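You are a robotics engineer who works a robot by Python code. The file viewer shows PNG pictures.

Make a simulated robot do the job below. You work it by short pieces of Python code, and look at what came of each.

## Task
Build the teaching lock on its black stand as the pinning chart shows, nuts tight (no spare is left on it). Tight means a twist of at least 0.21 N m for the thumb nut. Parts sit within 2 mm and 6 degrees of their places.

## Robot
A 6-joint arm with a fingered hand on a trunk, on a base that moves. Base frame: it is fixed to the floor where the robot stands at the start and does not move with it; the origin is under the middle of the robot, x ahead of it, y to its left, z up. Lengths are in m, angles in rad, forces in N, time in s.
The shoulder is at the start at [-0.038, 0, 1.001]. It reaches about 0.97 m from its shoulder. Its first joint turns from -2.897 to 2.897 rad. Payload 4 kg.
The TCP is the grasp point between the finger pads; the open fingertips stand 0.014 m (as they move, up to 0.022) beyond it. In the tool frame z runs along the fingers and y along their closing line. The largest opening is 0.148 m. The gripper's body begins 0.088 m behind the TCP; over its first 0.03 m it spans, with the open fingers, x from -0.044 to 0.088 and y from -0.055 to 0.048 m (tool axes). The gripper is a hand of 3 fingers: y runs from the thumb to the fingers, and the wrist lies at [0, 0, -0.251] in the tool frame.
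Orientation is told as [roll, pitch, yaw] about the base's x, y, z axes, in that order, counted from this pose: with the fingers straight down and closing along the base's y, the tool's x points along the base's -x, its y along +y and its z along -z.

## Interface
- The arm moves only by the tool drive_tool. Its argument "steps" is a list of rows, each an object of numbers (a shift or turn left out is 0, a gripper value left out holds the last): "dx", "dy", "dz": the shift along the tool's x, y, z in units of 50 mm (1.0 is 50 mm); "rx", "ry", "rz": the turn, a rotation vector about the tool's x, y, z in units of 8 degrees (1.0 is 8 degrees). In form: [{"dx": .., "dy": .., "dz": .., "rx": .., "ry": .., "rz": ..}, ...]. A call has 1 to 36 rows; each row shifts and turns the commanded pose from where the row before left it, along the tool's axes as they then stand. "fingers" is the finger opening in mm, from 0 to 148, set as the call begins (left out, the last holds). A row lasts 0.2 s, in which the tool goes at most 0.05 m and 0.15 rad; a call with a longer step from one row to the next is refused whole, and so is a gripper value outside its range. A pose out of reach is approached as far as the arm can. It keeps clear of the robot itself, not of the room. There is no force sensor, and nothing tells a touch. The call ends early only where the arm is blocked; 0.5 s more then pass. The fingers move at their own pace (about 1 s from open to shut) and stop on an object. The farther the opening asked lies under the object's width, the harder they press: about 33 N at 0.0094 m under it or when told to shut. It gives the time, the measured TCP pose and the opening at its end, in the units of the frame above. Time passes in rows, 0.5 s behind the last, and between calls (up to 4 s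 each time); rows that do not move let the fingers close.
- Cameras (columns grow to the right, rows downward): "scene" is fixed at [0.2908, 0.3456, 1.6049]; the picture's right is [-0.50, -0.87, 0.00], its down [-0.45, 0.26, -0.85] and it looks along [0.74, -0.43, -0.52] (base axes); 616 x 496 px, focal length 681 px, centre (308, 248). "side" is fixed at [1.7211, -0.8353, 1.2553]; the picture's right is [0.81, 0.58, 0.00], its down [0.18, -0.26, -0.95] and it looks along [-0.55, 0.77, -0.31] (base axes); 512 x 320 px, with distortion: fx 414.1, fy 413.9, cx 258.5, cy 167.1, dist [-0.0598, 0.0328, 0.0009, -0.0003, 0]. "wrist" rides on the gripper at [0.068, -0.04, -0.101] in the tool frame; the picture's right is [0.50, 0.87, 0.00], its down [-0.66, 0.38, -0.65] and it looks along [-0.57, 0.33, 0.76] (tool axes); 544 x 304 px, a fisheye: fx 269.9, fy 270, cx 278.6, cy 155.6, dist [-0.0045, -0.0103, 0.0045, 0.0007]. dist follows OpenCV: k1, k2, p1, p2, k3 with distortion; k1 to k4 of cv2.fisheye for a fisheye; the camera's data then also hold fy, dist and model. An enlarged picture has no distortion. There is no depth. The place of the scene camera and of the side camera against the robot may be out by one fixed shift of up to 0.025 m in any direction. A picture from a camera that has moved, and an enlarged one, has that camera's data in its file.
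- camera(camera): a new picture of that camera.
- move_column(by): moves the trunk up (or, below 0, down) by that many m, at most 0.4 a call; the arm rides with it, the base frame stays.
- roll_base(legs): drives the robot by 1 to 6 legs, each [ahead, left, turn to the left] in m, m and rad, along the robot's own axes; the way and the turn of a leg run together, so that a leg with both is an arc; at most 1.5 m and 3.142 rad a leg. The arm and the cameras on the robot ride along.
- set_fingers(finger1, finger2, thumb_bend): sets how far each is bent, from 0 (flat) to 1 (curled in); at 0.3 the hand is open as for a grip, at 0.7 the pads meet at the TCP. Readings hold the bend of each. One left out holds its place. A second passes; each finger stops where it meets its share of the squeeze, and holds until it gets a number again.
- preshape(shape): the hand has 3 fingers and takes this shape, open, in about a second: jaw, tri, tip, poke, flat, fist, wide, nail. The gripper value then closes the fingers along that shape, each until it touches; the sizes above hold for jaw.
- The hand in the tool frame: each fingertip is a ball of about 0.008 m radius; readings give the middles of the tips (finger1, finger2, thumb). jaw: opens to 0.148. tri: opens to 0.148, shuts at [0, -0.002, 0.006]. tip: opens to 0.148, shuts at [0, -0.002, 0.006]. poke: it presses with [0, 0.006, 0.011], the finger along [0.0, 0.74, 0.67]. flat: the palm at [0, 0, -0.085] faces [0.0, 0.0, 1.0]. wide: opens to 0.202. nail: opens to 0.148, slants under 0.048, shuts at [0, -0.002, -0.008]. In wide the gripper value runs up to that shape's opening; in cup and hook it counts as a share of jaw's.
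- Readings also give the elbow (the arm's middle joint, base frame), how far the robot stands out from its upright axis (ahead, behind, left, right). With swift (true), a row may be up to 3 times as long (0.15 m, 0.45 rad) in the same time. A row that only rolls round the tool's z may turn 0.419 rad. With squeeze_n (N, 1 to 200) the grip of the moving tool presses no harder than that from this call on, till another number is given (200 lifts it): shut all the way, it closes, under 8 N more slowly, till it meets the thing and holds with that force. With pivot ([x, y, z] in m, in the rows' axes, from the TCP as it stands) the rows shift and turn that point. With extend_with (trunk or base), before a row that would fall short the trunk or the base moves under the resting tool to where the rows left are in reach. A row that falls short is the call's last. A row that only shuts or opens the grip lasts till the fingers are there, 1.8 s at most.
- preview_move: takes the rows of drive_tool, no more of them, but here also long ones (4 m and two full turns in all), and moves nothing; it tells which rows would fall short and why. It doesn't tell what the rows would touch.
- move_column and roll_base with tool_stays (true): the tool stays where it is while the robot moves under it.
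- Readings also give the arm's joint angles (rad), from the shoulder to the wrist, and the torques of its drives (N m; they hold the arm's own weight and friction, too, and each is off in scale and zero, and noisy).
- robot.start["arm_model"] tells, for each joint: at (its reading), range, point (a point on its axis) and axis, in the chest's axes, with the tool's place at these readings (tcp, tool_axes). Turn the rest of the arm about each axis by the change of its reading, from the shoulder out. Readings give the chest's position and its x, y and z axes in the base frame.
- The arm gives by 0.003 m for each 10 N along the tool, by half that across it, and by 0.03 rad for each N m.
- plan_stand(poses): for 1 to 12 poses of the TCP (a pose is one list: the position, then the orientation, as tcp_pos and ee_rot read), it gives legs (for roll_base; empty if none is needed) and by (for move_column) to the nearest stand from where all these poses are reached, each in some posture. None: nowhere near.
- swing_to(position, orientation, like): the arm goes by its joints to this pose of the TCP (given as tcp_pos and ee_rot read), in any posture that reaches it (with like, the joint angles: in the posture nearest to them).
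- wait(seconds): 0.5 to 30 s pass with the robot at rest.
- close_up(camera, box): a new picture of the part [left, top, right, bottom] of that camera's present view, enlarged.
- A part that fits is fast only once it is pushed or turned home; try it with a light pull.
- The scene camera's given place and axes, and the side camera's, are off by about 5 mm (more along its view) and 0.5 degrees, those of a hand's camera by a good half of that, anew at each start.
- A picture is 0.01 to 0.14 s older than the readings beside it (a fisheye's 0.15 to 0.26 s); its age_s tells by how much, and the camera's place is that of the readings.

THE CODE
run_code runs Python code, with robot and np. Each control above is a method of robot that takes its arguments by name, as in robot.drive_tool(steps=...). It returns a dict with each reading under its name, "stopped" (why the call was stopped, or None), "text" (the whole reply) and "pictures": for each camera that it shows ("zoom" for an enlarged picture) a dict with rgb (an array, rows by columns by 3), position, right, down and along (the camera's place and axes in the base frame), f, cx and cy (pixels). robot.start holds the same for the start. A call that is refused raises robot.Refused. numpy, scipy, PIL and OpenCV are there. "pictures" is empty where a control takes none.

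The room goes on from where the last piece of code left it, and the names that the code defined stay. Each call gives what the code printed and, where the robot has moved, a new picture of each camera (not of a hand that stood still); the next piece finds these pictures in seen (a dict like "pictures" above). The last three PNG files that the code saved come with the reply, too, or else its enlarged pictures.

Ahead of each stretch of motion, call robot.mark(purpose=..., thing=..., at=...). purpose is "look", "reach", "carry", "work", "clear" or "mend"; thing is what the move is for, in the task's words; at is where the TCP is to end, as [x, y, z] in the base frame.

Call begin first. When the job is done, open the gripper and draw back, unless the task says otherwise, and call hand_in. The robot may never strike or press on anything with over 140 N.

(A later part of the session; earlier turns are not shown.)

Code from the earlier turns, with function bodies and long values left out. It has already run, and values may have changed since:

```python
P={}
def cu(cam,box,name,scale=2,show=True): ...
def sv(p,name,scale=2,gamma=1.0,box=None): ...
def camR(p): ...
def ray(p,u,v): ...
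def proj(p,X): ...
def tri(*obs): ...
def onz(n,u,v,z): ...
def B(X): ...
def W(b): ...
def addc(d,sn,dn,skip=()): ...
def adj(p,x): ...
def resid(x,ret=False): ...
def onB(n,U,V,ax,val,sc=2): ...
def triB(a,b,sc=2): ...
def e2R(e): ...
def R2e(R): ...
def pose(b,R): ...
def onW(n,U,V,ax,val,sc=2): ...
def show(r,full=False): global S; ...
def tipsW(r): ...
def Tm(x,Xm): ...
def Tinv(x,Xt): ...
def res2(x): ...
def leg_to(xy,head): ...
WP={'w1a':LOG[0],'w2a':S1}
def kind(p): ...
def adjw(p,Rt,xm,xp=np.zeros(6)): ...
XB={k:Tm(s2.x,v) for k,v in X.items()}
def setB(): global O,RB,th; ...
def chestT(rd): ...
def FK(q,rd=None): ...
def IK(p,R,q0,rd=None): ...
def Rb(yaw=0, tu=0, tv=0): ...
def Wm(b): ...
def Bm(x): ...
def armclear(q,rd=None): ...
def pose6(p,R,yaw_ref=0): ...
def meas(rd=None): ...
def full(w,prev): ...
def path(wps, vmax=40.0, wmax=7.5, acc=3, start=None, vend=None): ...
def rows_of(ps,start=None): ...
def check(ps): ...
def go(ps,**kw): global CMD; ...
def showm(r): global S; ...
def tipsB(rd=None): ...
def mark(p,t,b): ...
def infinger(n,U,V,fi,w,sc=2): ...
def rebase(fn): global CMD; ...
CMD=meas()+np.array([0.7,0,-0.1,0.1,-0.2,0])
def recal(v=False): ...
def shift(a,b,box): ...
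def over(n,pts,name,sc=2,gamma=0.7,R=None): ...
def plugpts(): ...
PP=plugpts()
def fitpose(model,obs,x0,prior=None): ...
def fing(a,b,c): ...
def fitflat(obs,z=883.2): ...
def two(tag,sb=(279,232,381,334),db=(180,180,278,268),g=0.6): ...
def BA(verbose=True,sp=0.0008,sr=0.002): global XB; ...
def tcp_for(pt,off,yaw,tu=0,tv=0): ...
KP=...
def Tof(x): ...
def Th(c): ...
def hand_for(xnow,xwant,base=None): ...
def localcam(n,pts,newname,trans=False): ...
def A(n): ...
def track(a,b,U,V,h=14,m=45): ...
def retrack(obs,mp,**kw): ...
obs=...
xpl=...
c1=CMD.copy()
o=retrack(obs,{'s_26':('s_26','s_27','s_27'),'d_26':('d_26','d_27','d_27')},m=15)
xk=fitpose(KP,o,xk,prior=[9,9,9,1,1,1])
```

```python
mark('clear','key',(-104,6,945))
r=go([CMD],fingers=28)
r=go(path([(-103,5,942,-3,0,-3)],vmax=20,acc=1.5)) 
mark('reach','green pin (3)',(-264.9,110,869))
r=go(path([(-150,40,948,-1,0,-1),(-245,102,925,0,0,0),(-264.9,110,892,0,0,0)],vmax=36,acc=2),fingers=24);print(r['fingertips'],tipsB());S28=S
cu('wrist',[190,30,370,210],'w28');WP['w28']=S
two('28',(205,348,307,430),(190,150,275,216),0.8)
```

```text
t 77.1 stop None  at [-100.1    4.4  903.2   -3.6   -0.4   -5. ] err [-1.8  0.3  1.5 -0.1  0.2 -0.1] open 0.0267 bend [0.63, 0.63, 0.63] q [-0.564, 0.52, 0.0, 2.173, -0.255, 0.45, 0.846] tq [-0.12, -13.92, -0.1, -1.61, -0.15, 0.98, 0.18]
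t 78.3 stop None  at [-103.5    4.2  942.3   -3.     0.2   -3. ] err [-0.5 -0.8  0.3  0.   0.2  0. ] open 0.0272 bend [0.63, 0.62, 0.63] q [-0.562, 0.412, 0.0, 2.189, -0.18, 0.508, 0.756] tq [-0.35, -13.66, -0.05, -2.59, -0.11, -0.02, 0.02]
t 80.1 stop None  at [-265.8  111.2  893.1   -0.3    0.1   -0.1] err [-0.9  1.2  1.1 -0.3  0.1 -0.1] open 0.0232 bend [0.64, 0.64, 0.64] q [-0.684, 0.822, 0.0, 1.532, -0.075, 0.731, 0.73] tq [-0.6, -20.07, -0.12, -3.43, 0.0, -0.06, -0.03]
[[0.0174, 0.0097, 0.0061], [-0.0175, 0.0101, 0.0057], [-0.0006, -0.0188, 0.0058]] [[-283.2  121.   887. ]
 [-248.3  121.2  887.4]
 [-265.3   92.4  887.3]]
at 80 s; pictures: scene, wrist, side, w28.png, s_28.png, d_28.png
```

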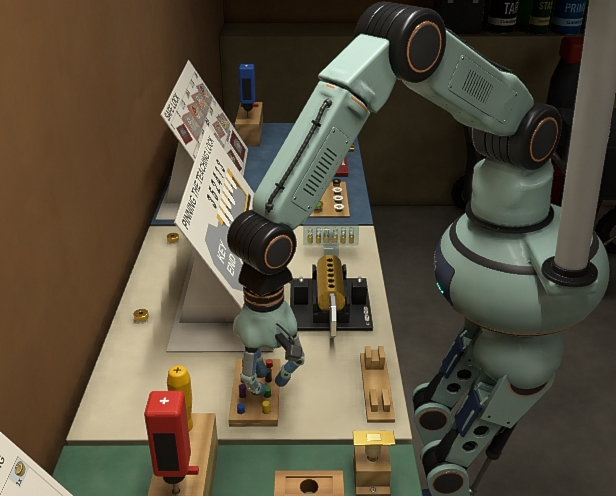

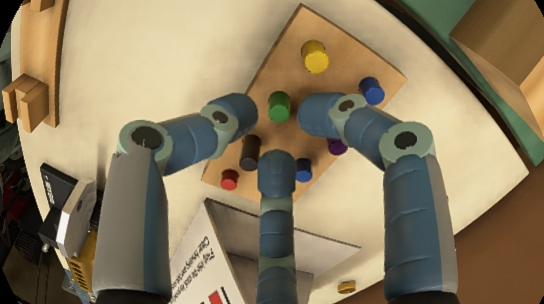

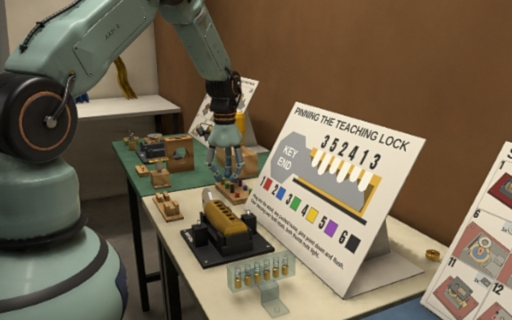

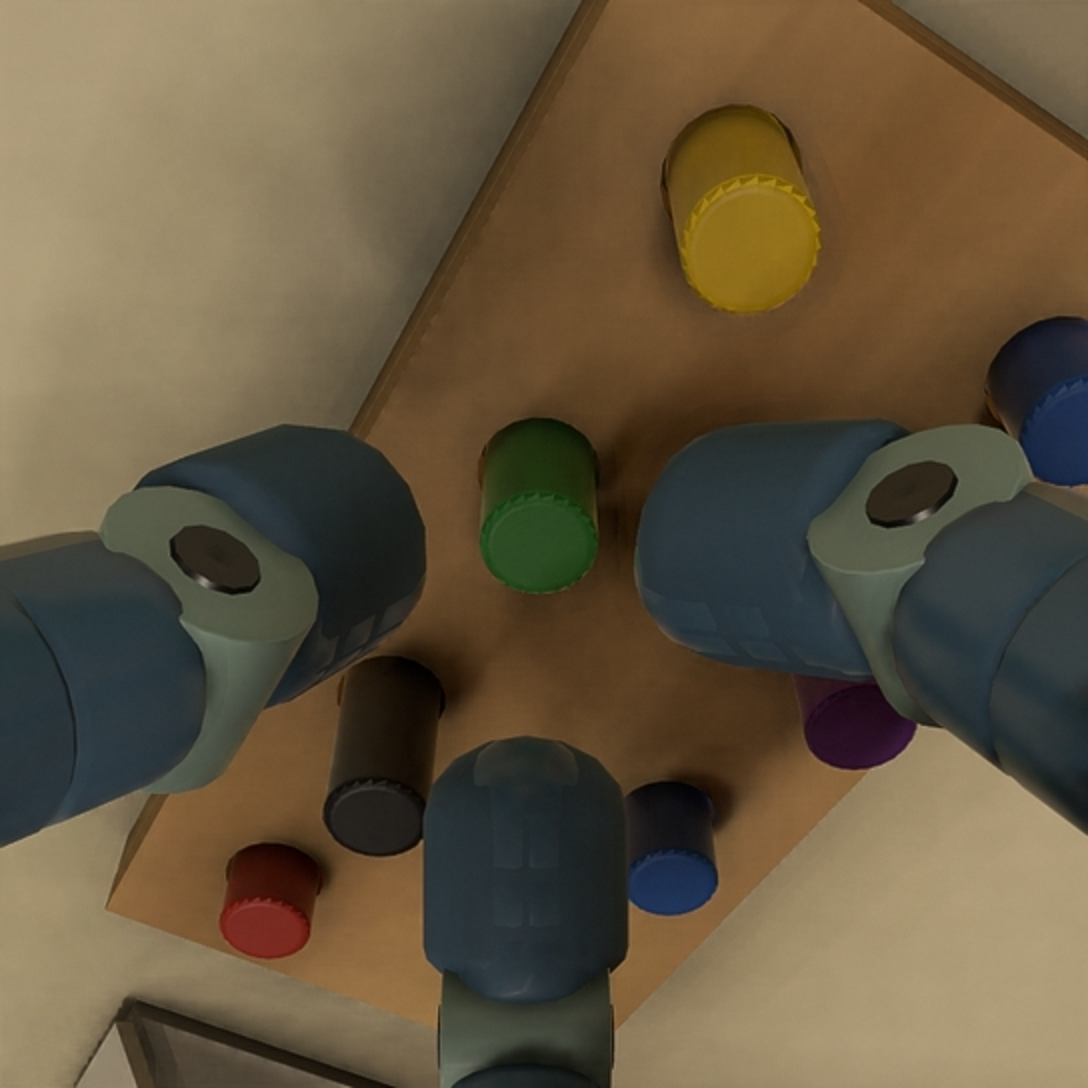

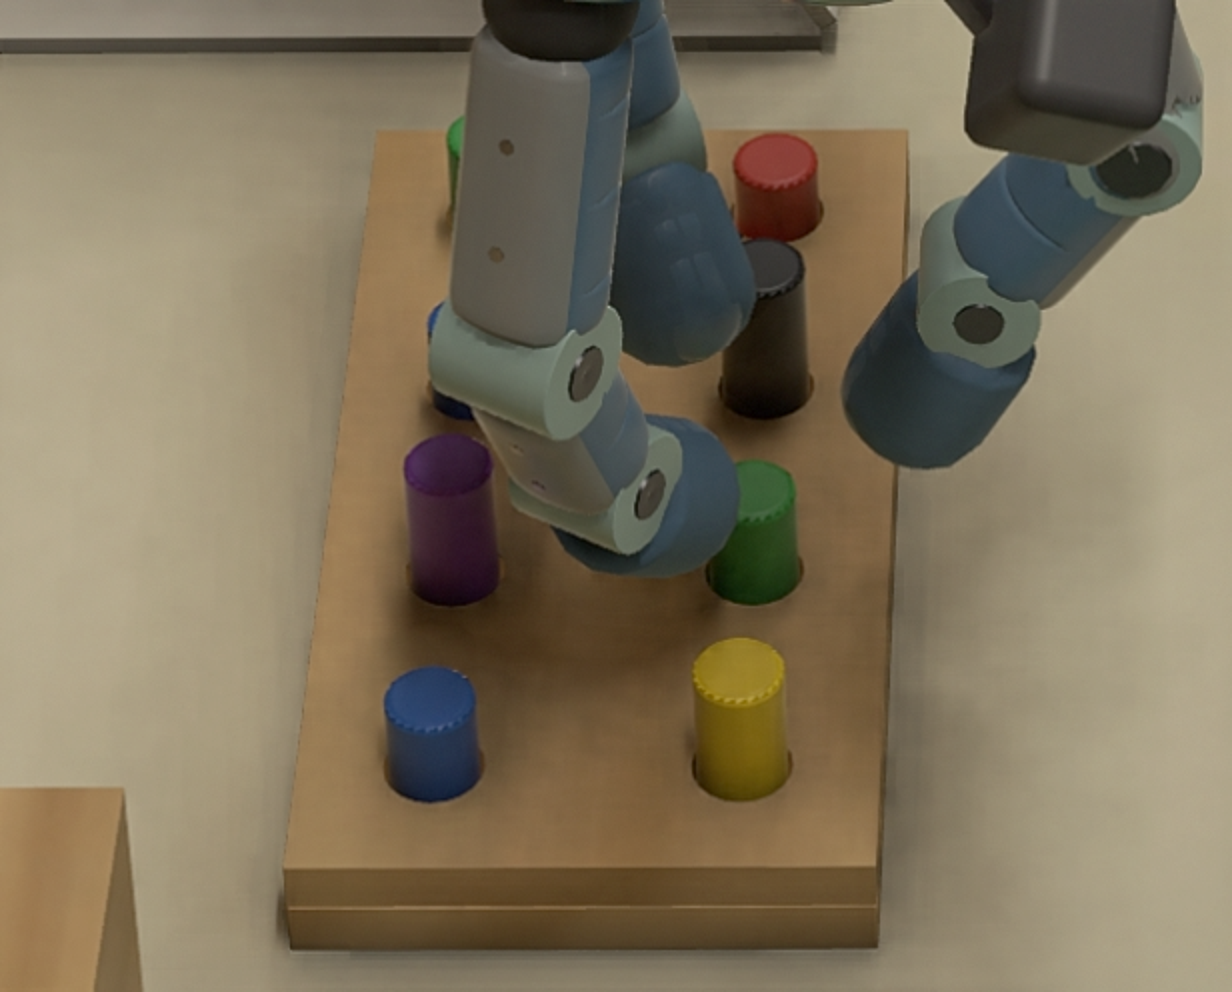

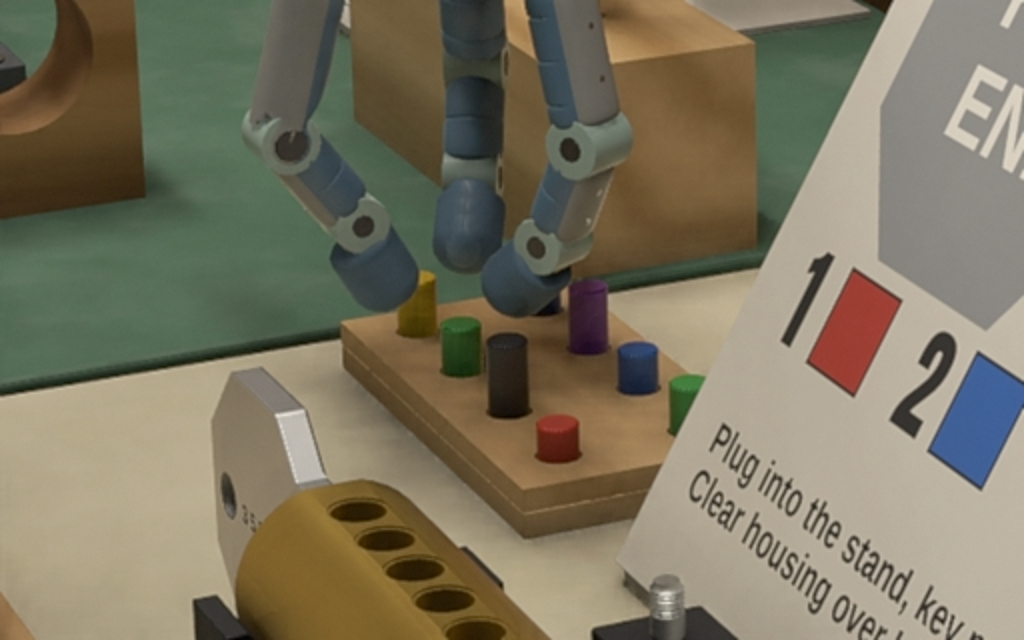

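```python
po={'yellow':(750,249),'greenF':(539,546),'black':(375,820),'red':(265,930),'blue2':(671,884),'purple':(860,728)}
print({k:onB('w28',*uv,2,Bm(XB[k])[2])[:2]-np.round(Bm(XB[k])[:2],1) for k,uv in po.items()})
print('tips pred',proj(A('s_28'),tipsW(S))*2,proj(A('d_28'),tipsW(S))*2)
print('thumb',triB(('s_28',915,398),('d_28',385,277)),'f2',triB(('s_28',686,300),('d_28',515,281)),'f1',triB(('s_28',675,487),('d_28',469,238)))
print('pin dia',np.linalg.norm(onB('s_pins',693,670,2,869.7)-onB('s_pins',784,670,2,869.7)), 'hole',np.linalg.norm(onB('s_26',548,160,2,914.9)-onB('s_26',614,160,2,914.9)))
```

```text
{'yellow': array([-1.7, -0.6]), 'greenF': array([-2.1, -0.6]), 'black': array([-2.3, -0.7]), 'red': array([-2.7, -0.5]), 'blue2': array([-2.3, -0.8]), 'purple': array([-2.1, -1. ])}
tips pred [[655.5671 473.0571]
 [667.9454 288.8179]
 [880.6393 376.655 ]] [[471.4466 234.7357]
 [517.5935 269.5039]
 [401.2779 267.4285]]
thumb (array([-266.6,   87.9,  884.7]), np.float64(0.03)) f2 (array([-247. ,  119.4,  884.5]), np.float64(0.43)) f1 (array([-283.8,  119.4,  885.7]), np.float64(1.0))
pin dia 11.700000000000003 hole 12.2
at 80 s; pictures: none, as the robot has not moved
```

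```python
def ease(ps,fr=(0.75,)):
    # split the last row so that the arm has settled when the pictures are taken
    a=ps[-2] if len(ps)>1 else CMD;b=ps[-1]
    return ps[:-1]+[a+(b-a)*f for f in fr]+[b]
r=go(ease(path([(-264.4,110.2,869.0)],vmax=12,acc=1.5)));print(tipsB())
cu('wrist',[215,70,335,190],'w29');WP['w29']=S
cu('side',[200,165,260,205],'d_29',show=False);sv(P['d_29'],'d_29',2,0.8)
```

```text
t 81.2 stop None  at [-264.9  110.2  869.9   -0.2    0.2    0.1] err [-0.5 -0.   0.9 -0.2  0.2  0.1] open 0.0232 bend [0.64, 0.64, 0.64] q [-0.682, 0.862, 0.0, 1.531, -0.077, 0.689, 0.73] tq [-1.06, -19.99, 0.05, -3.47, -0.07, -0.12, 0.06]
[[-282.3  120.   863.9]
 [-247.4  120.2  864.2]
 [-264.4   91.4  864. ]]
at 81 s; pictures: scene, wrist, side, w29.png, d_29.png
```

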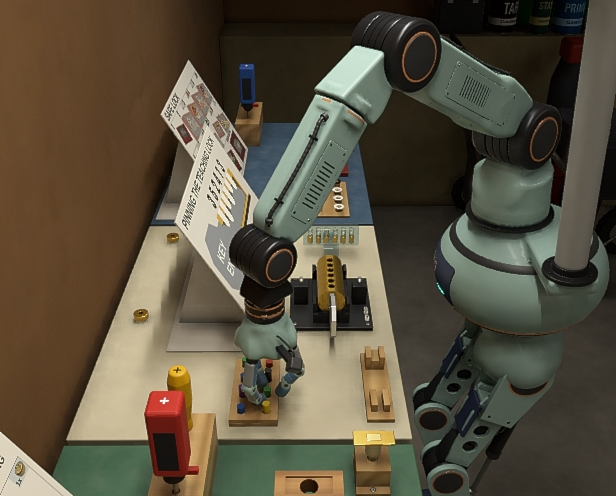

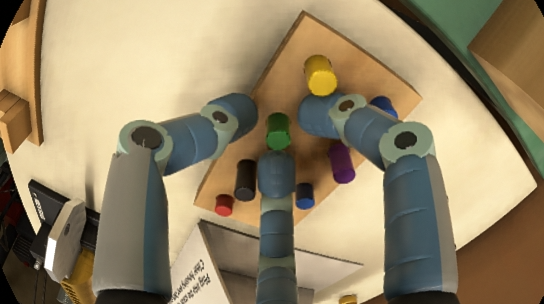

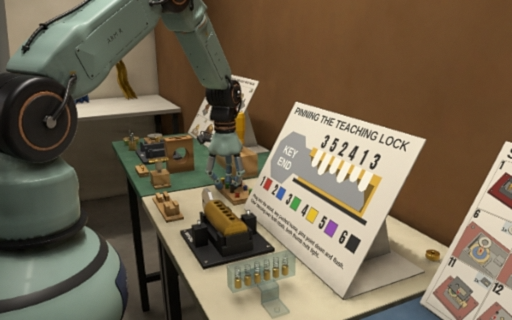

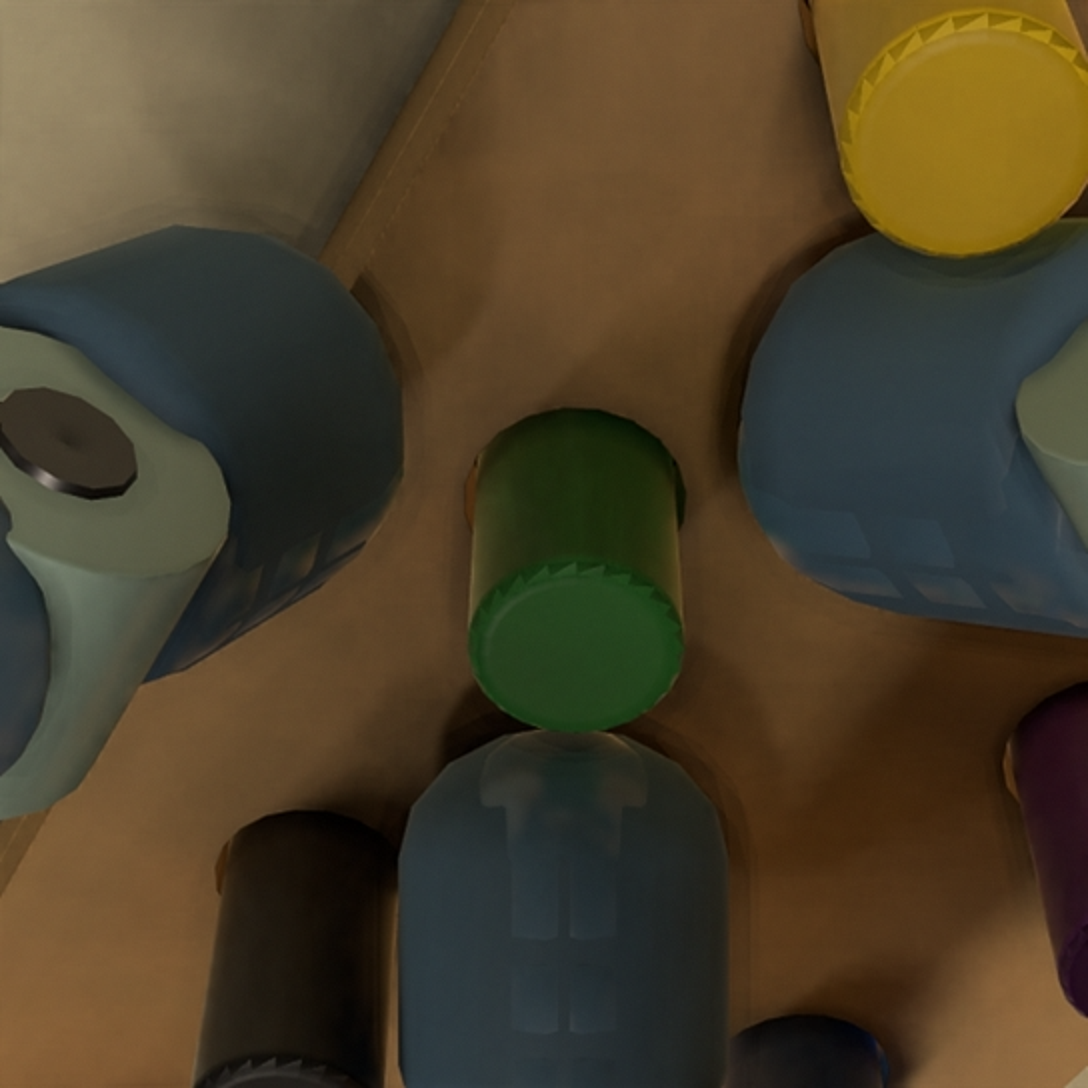

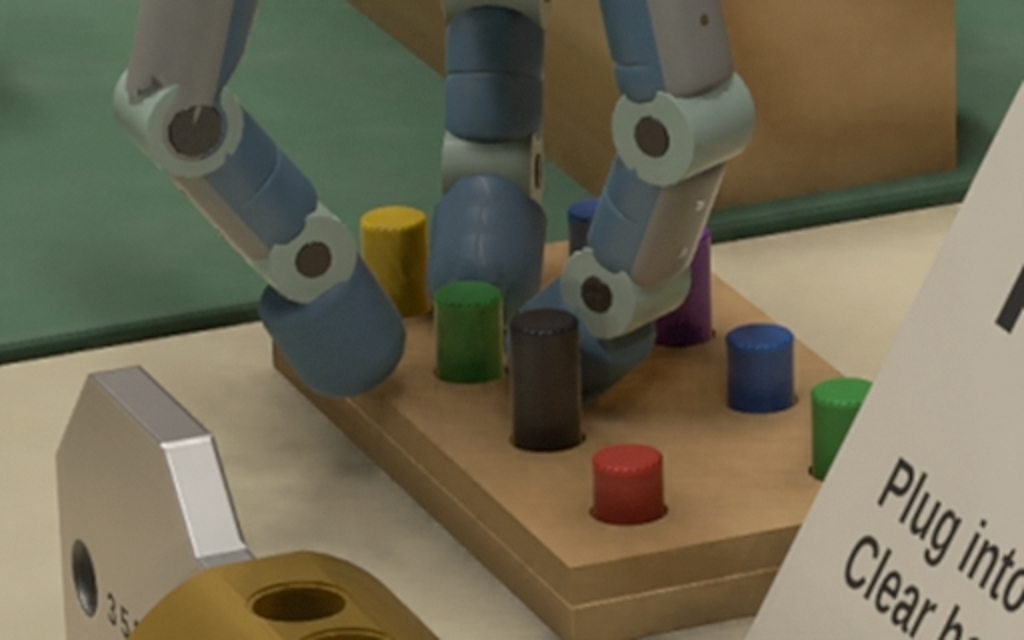

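```python
print(onB('w29',577,648,2,867.3))
r=go([CMD],fingers=5,squeeze_n=10);print(r['fingertips'])
cu('wrist',[215,70,335,190],'w30');WP['w30']=S
cu('side',[200,165,260,205],'d_30',show=False);sv(P['d_30'],'d_30',2,0.8)
```

```text
[-265.6  109.5  867.3]
t 82.7 stop None  at [-264.5  109.4  868.9   -0.2    0.1    0.1] err [-0.1 -0.8 -0.1 -0.2  0.1  0.1] open 0.0119 bend [0.69, 0.69, 0.67] q [-0.682, 0.862, 0.0, 1.531, -0.075, 0.689, 0.73] tq [-0.7, -20.27, -0.14, -3.55, -0.18, -0.37, 0.09]
[[0.0093, 0.0054, 0.0035], [-0.0096, 0.0062, 0.0055], [0.0003, -0.0123, 0.0069]]
at 83 s; pictures: scene, wrist, side, w30.png, d_30.png
```

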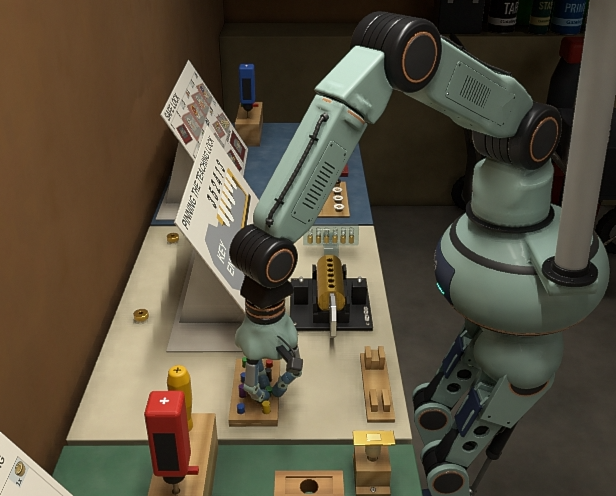

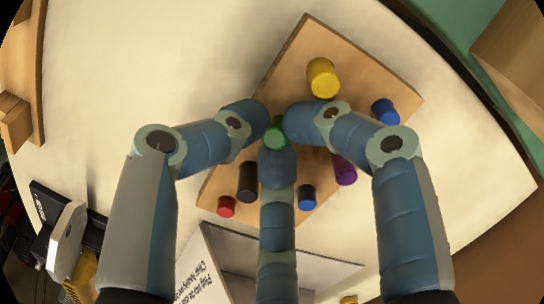

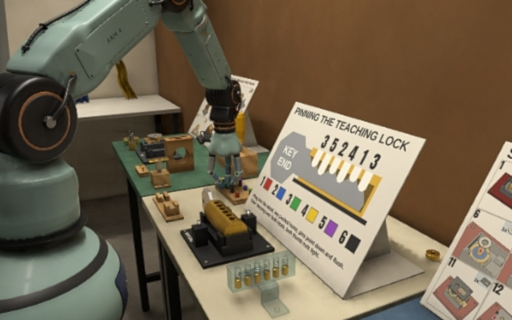

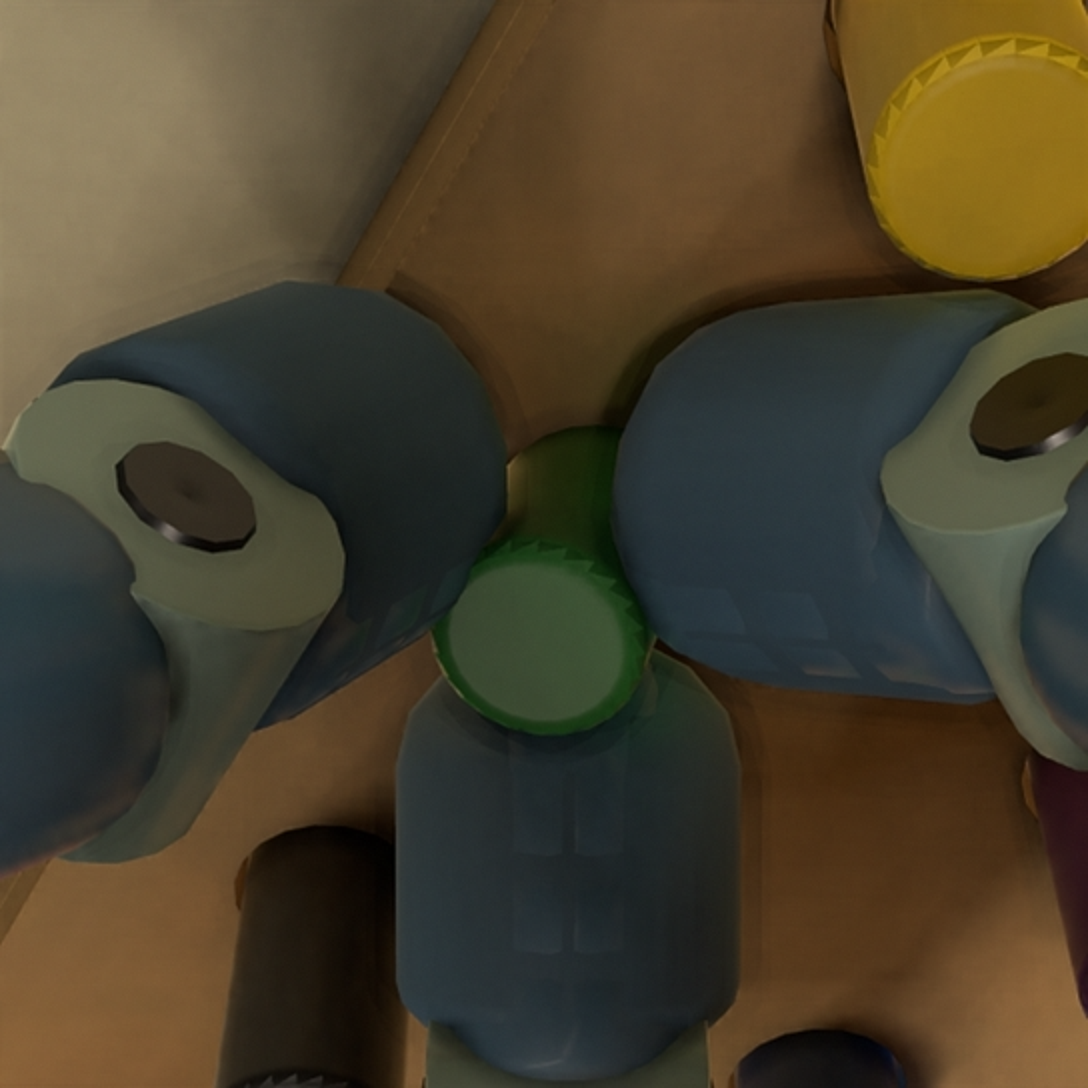

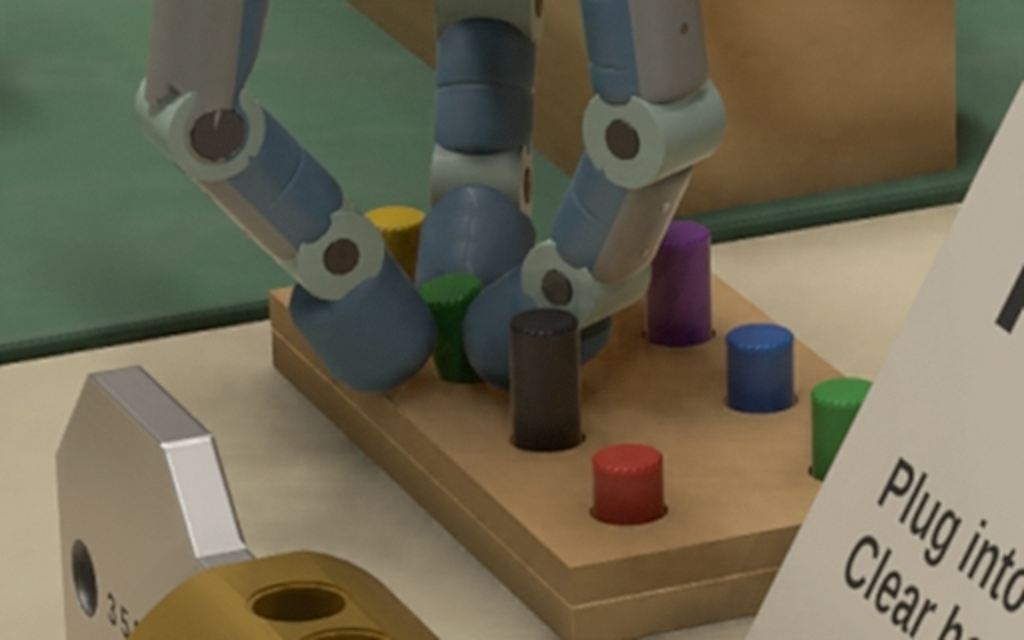

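```python
mark('carry','green pin (3)',(-45.3,0,931))
r=go(path([(-264.4,110.2,890)],vmax=9,acc=1.5));print(r['fingertips'])
cu('side',[200,155,260,195],'d_31',show=False);sv(P['d_31'],'d_31',2,0.8)
cu('wrist',[215,70,335,190],'w31',scale=1);WP['w31']=S
```

```text
t 83.8 stop None  at [-264.9  110.1  891.5   -0.2    0.2    0.1] err [-0.5 -0.1  1.5 -0.2  0.2  0.1] open 0.0121 bend [0.69, 0.69, 0.67] q [-0.684, 0.822, 0.0, 1.538, -0.075, 0.721, 0.728] tq [-1.04, -19.91, -0.05, -3.36, -0.02, 0.07, 0.03]
[[0.0093, 0.0054, 0.0035], [-0.009, 0.0057, 0.0048], [-0.0001, -0.012, 0.0051]]
at 84 s; pictures: scene, wrist, side, d_31.png, w31.png
```

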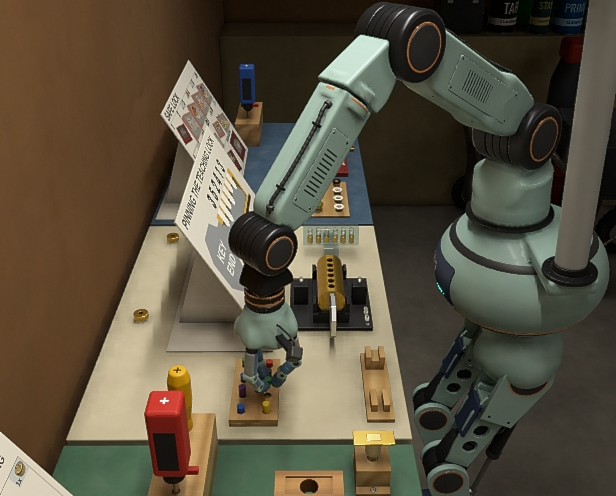

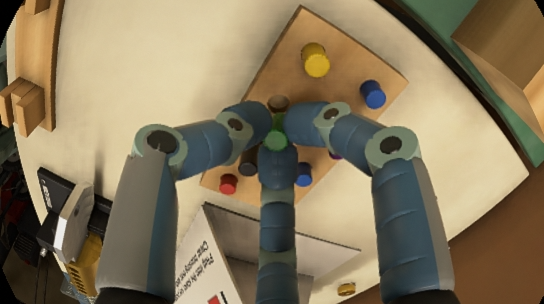

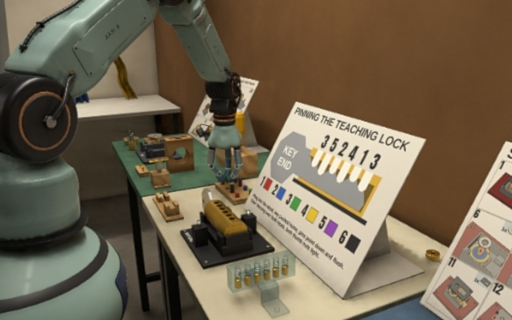

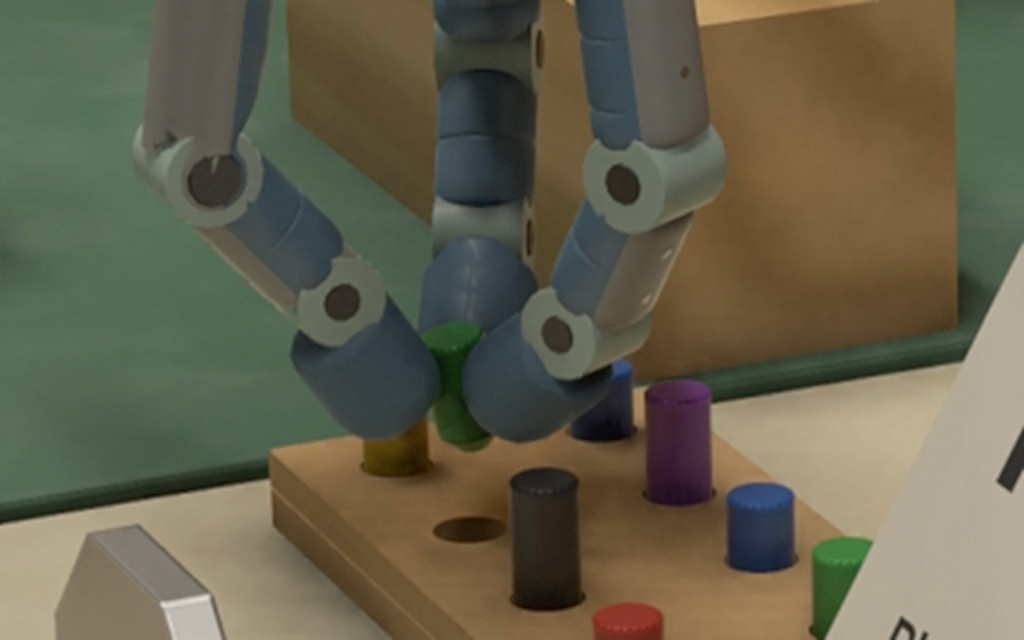

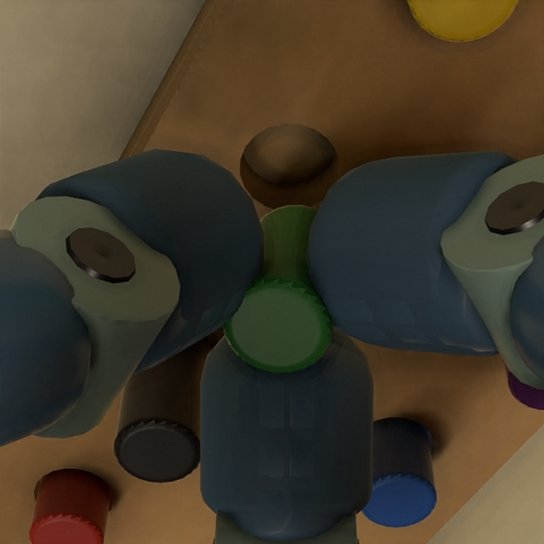

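```python
top,e=triB(('d_31',453,337),('w31',556,654));print(top,e,top-meas()[:3])
ax=np.array([np.tan(np.radians(3.4)),np.tan(np.radians(8.9)),-1]);ax/=np.linalg.norm(ax)
def inhand(pt,c=None):
    c=meas() if c is None else c;return np.linalg.inv(Th(c))[:3]@np.r_[pt,1]
tip_h=inhand(top+21*ax);print(tip_h)
HU=1.0+np.array([-46.3,-28.4,-10.5,7.4,25.3,43.2]);HZ=914.8
tg=tcp_for((HU[0]+0.6,-0.1,HZ+4),tip_h,0,-8,3);print(tg)
ps=ease(path([(-250,104,922,0,-1,0),(-170,60,958,0,-4,1),(-75,14,960,0,-7,2.5),tg+np.array([0,0,8,0,0,0]),tg],vmax=34,acc=2.5));print(len(ps))
r=go(ps);print(r['fingertips'])
cu('side',[195,185,245,220],'d_32',show=False);sv(P['d_32'],'d_32',2,0.8)
cu('scene',[305,255,355,300],'s_32',show=False);sv(P['s_32'],'s_32',2,0.7)
cu('wrist',[215,70,335,190],'w32');WP['w32']=S
```

```text
[-266.6  108.3  888.6] 0.22 [-1.7045 -1.8027 -2.9   ]
[ 0.4559  1.3443 23.6175]
[-43.011    1.8557 942.3186   0.      -8.       3.    ]
12
t 86.6 stop None  at [-44.    0.5 942.3   0.1  -7.8   3.1] err [-1.  -1.3 -0.   0.1  0.2  0.1] open 0.0109 bend [0.69, 0.69, 0.67] q [-0.328, 0.401, 0.0, 2.21, 0.122, 0.578, 0.202] tq [-0.17, -13.15, -0.1, -2.45, -0.09, 0.11, 0.07]
[[0.0094, 0.0065, 0.0038], [-0.009, 0.0057, 0.0048], [-0.0001, -0.012, 0.0051]]
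at 87 s; pictures: scene, wrist, side, d_32.png, s_32.png, w32.png
```

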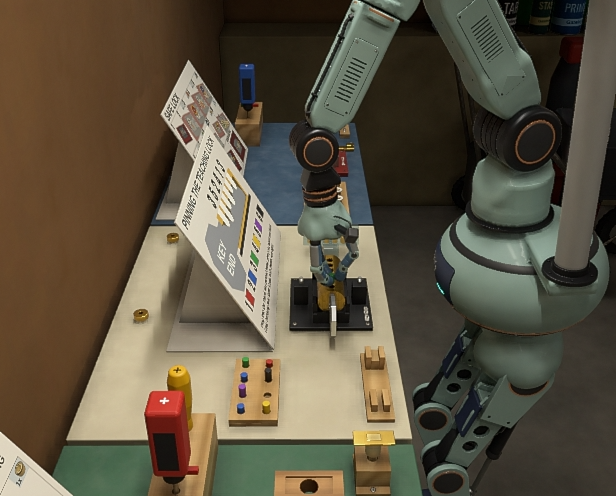

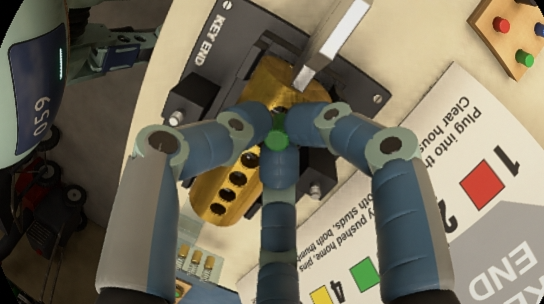

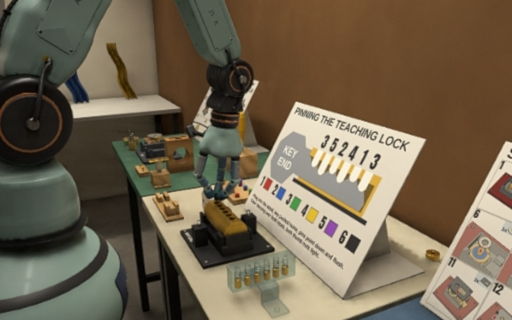

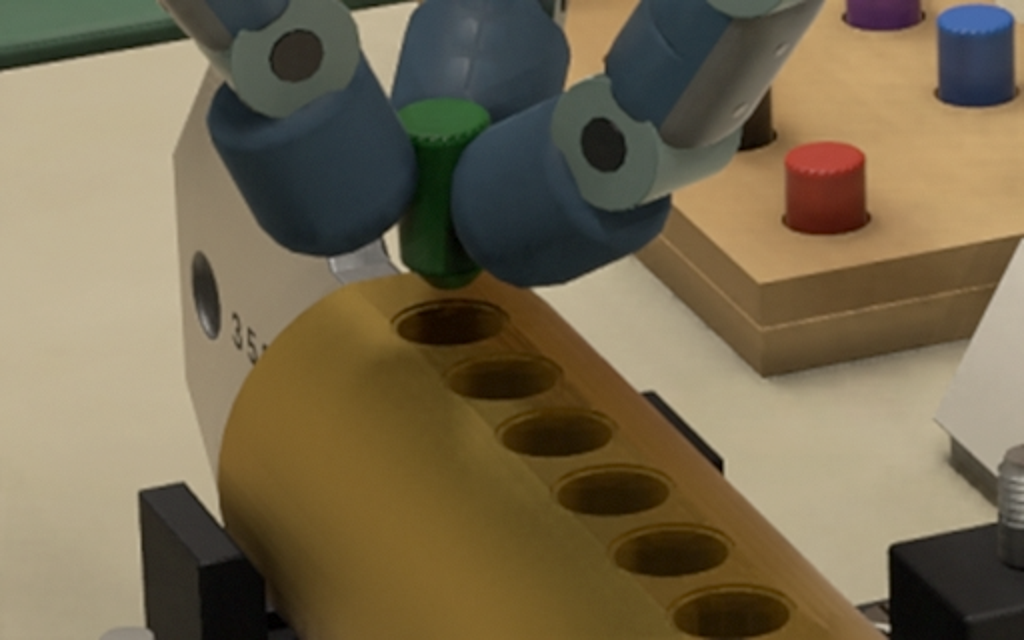

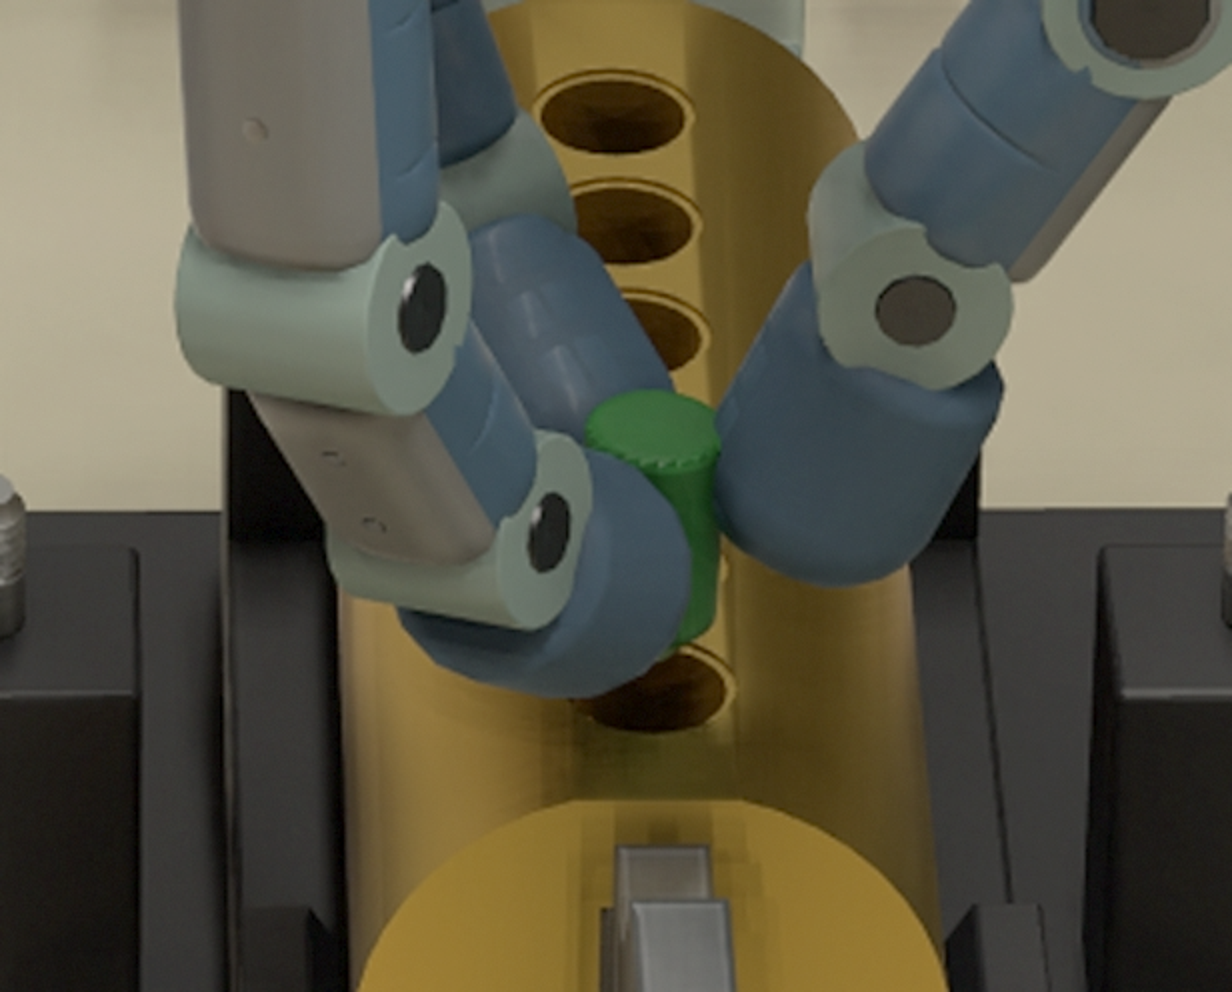

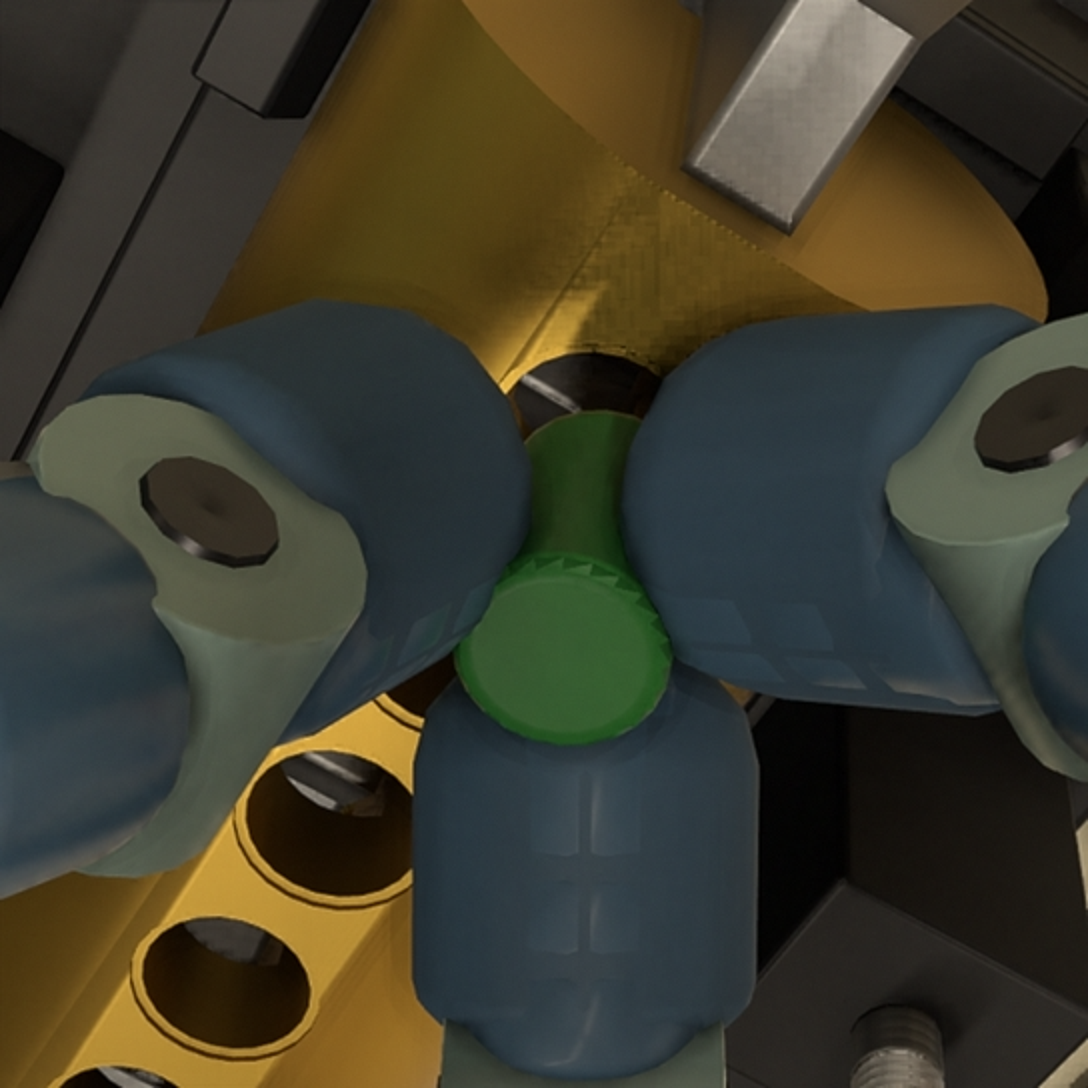

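```python
print(CMD, meas())
print(S['text'] if 'text' in S else S.keys())
```

```text
[-43.011    1.8557 942.3186   0.      -8.       3.    ] [-44.0403   0.5211 942.3      0.1279  -7.7991   3.0766]
clock: 86.6
tcp_pos: [1.1682, -0.219, 0.9423]
ee_rot: [-0.136, 0.054, -0.511]
opening: 0.0109
shape: jaw
bend: [0.69, 0.69, 0.67]
fingertips: [[0.0094, 0.0065, 0.0038], [-0.009, 0.0057, 0.0048], [-0.0001, -0.012, 0.0051]]
joint angles: [-0.328, 0.401, 0.0, 2.21, 0.122, 0.578, 0.202]
joint torques: [-0.17, -13.15, -0.1, -2.45, -0.09, 0.11, 0.07]
elbow: [1.1642, -0.3819, 1.4821]
joints allow a turn about the tool's z of: [2.793, -3.142]
trunk travel left (down, up): [-0.314, 0.003]
robot x, y, heading: [1.1205, -0.5707, 1.044]
stands out: [0.417, 0.26, 0.339, 0.26]
chest position: [1.1034, -0.6057, 1.1682]
chest axes: [[0.5019, 0.8617, -0.0741], [-0.8641, 0.5033, 0.0001], [0.0374, 0.064, 0.9973]]
at 87 s; pictures: none, as the robot has not moved
```

```python
for n in ['d_32','s_32','w32']: sv(P[n],n,2,0.7)
print(tipsB(), HU, HZ, tip_h)
print(Th(meas())@np.r_[tip_h,1])
```

```text
[[-53.7   6.4 938.2]
 [-35.4   5.5 936.3]
 [-44.1 -12.1 938.9]] [-45.3 -27.4  -9.5   8.4  26.3  44.2] 914.8 [ 0.4559  1.3443 23.6175]
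[-45.7641  -1.3529 918.7772   1.    ]
at 87 s; pictures: d_32.png, s_32.png, w32.png
```

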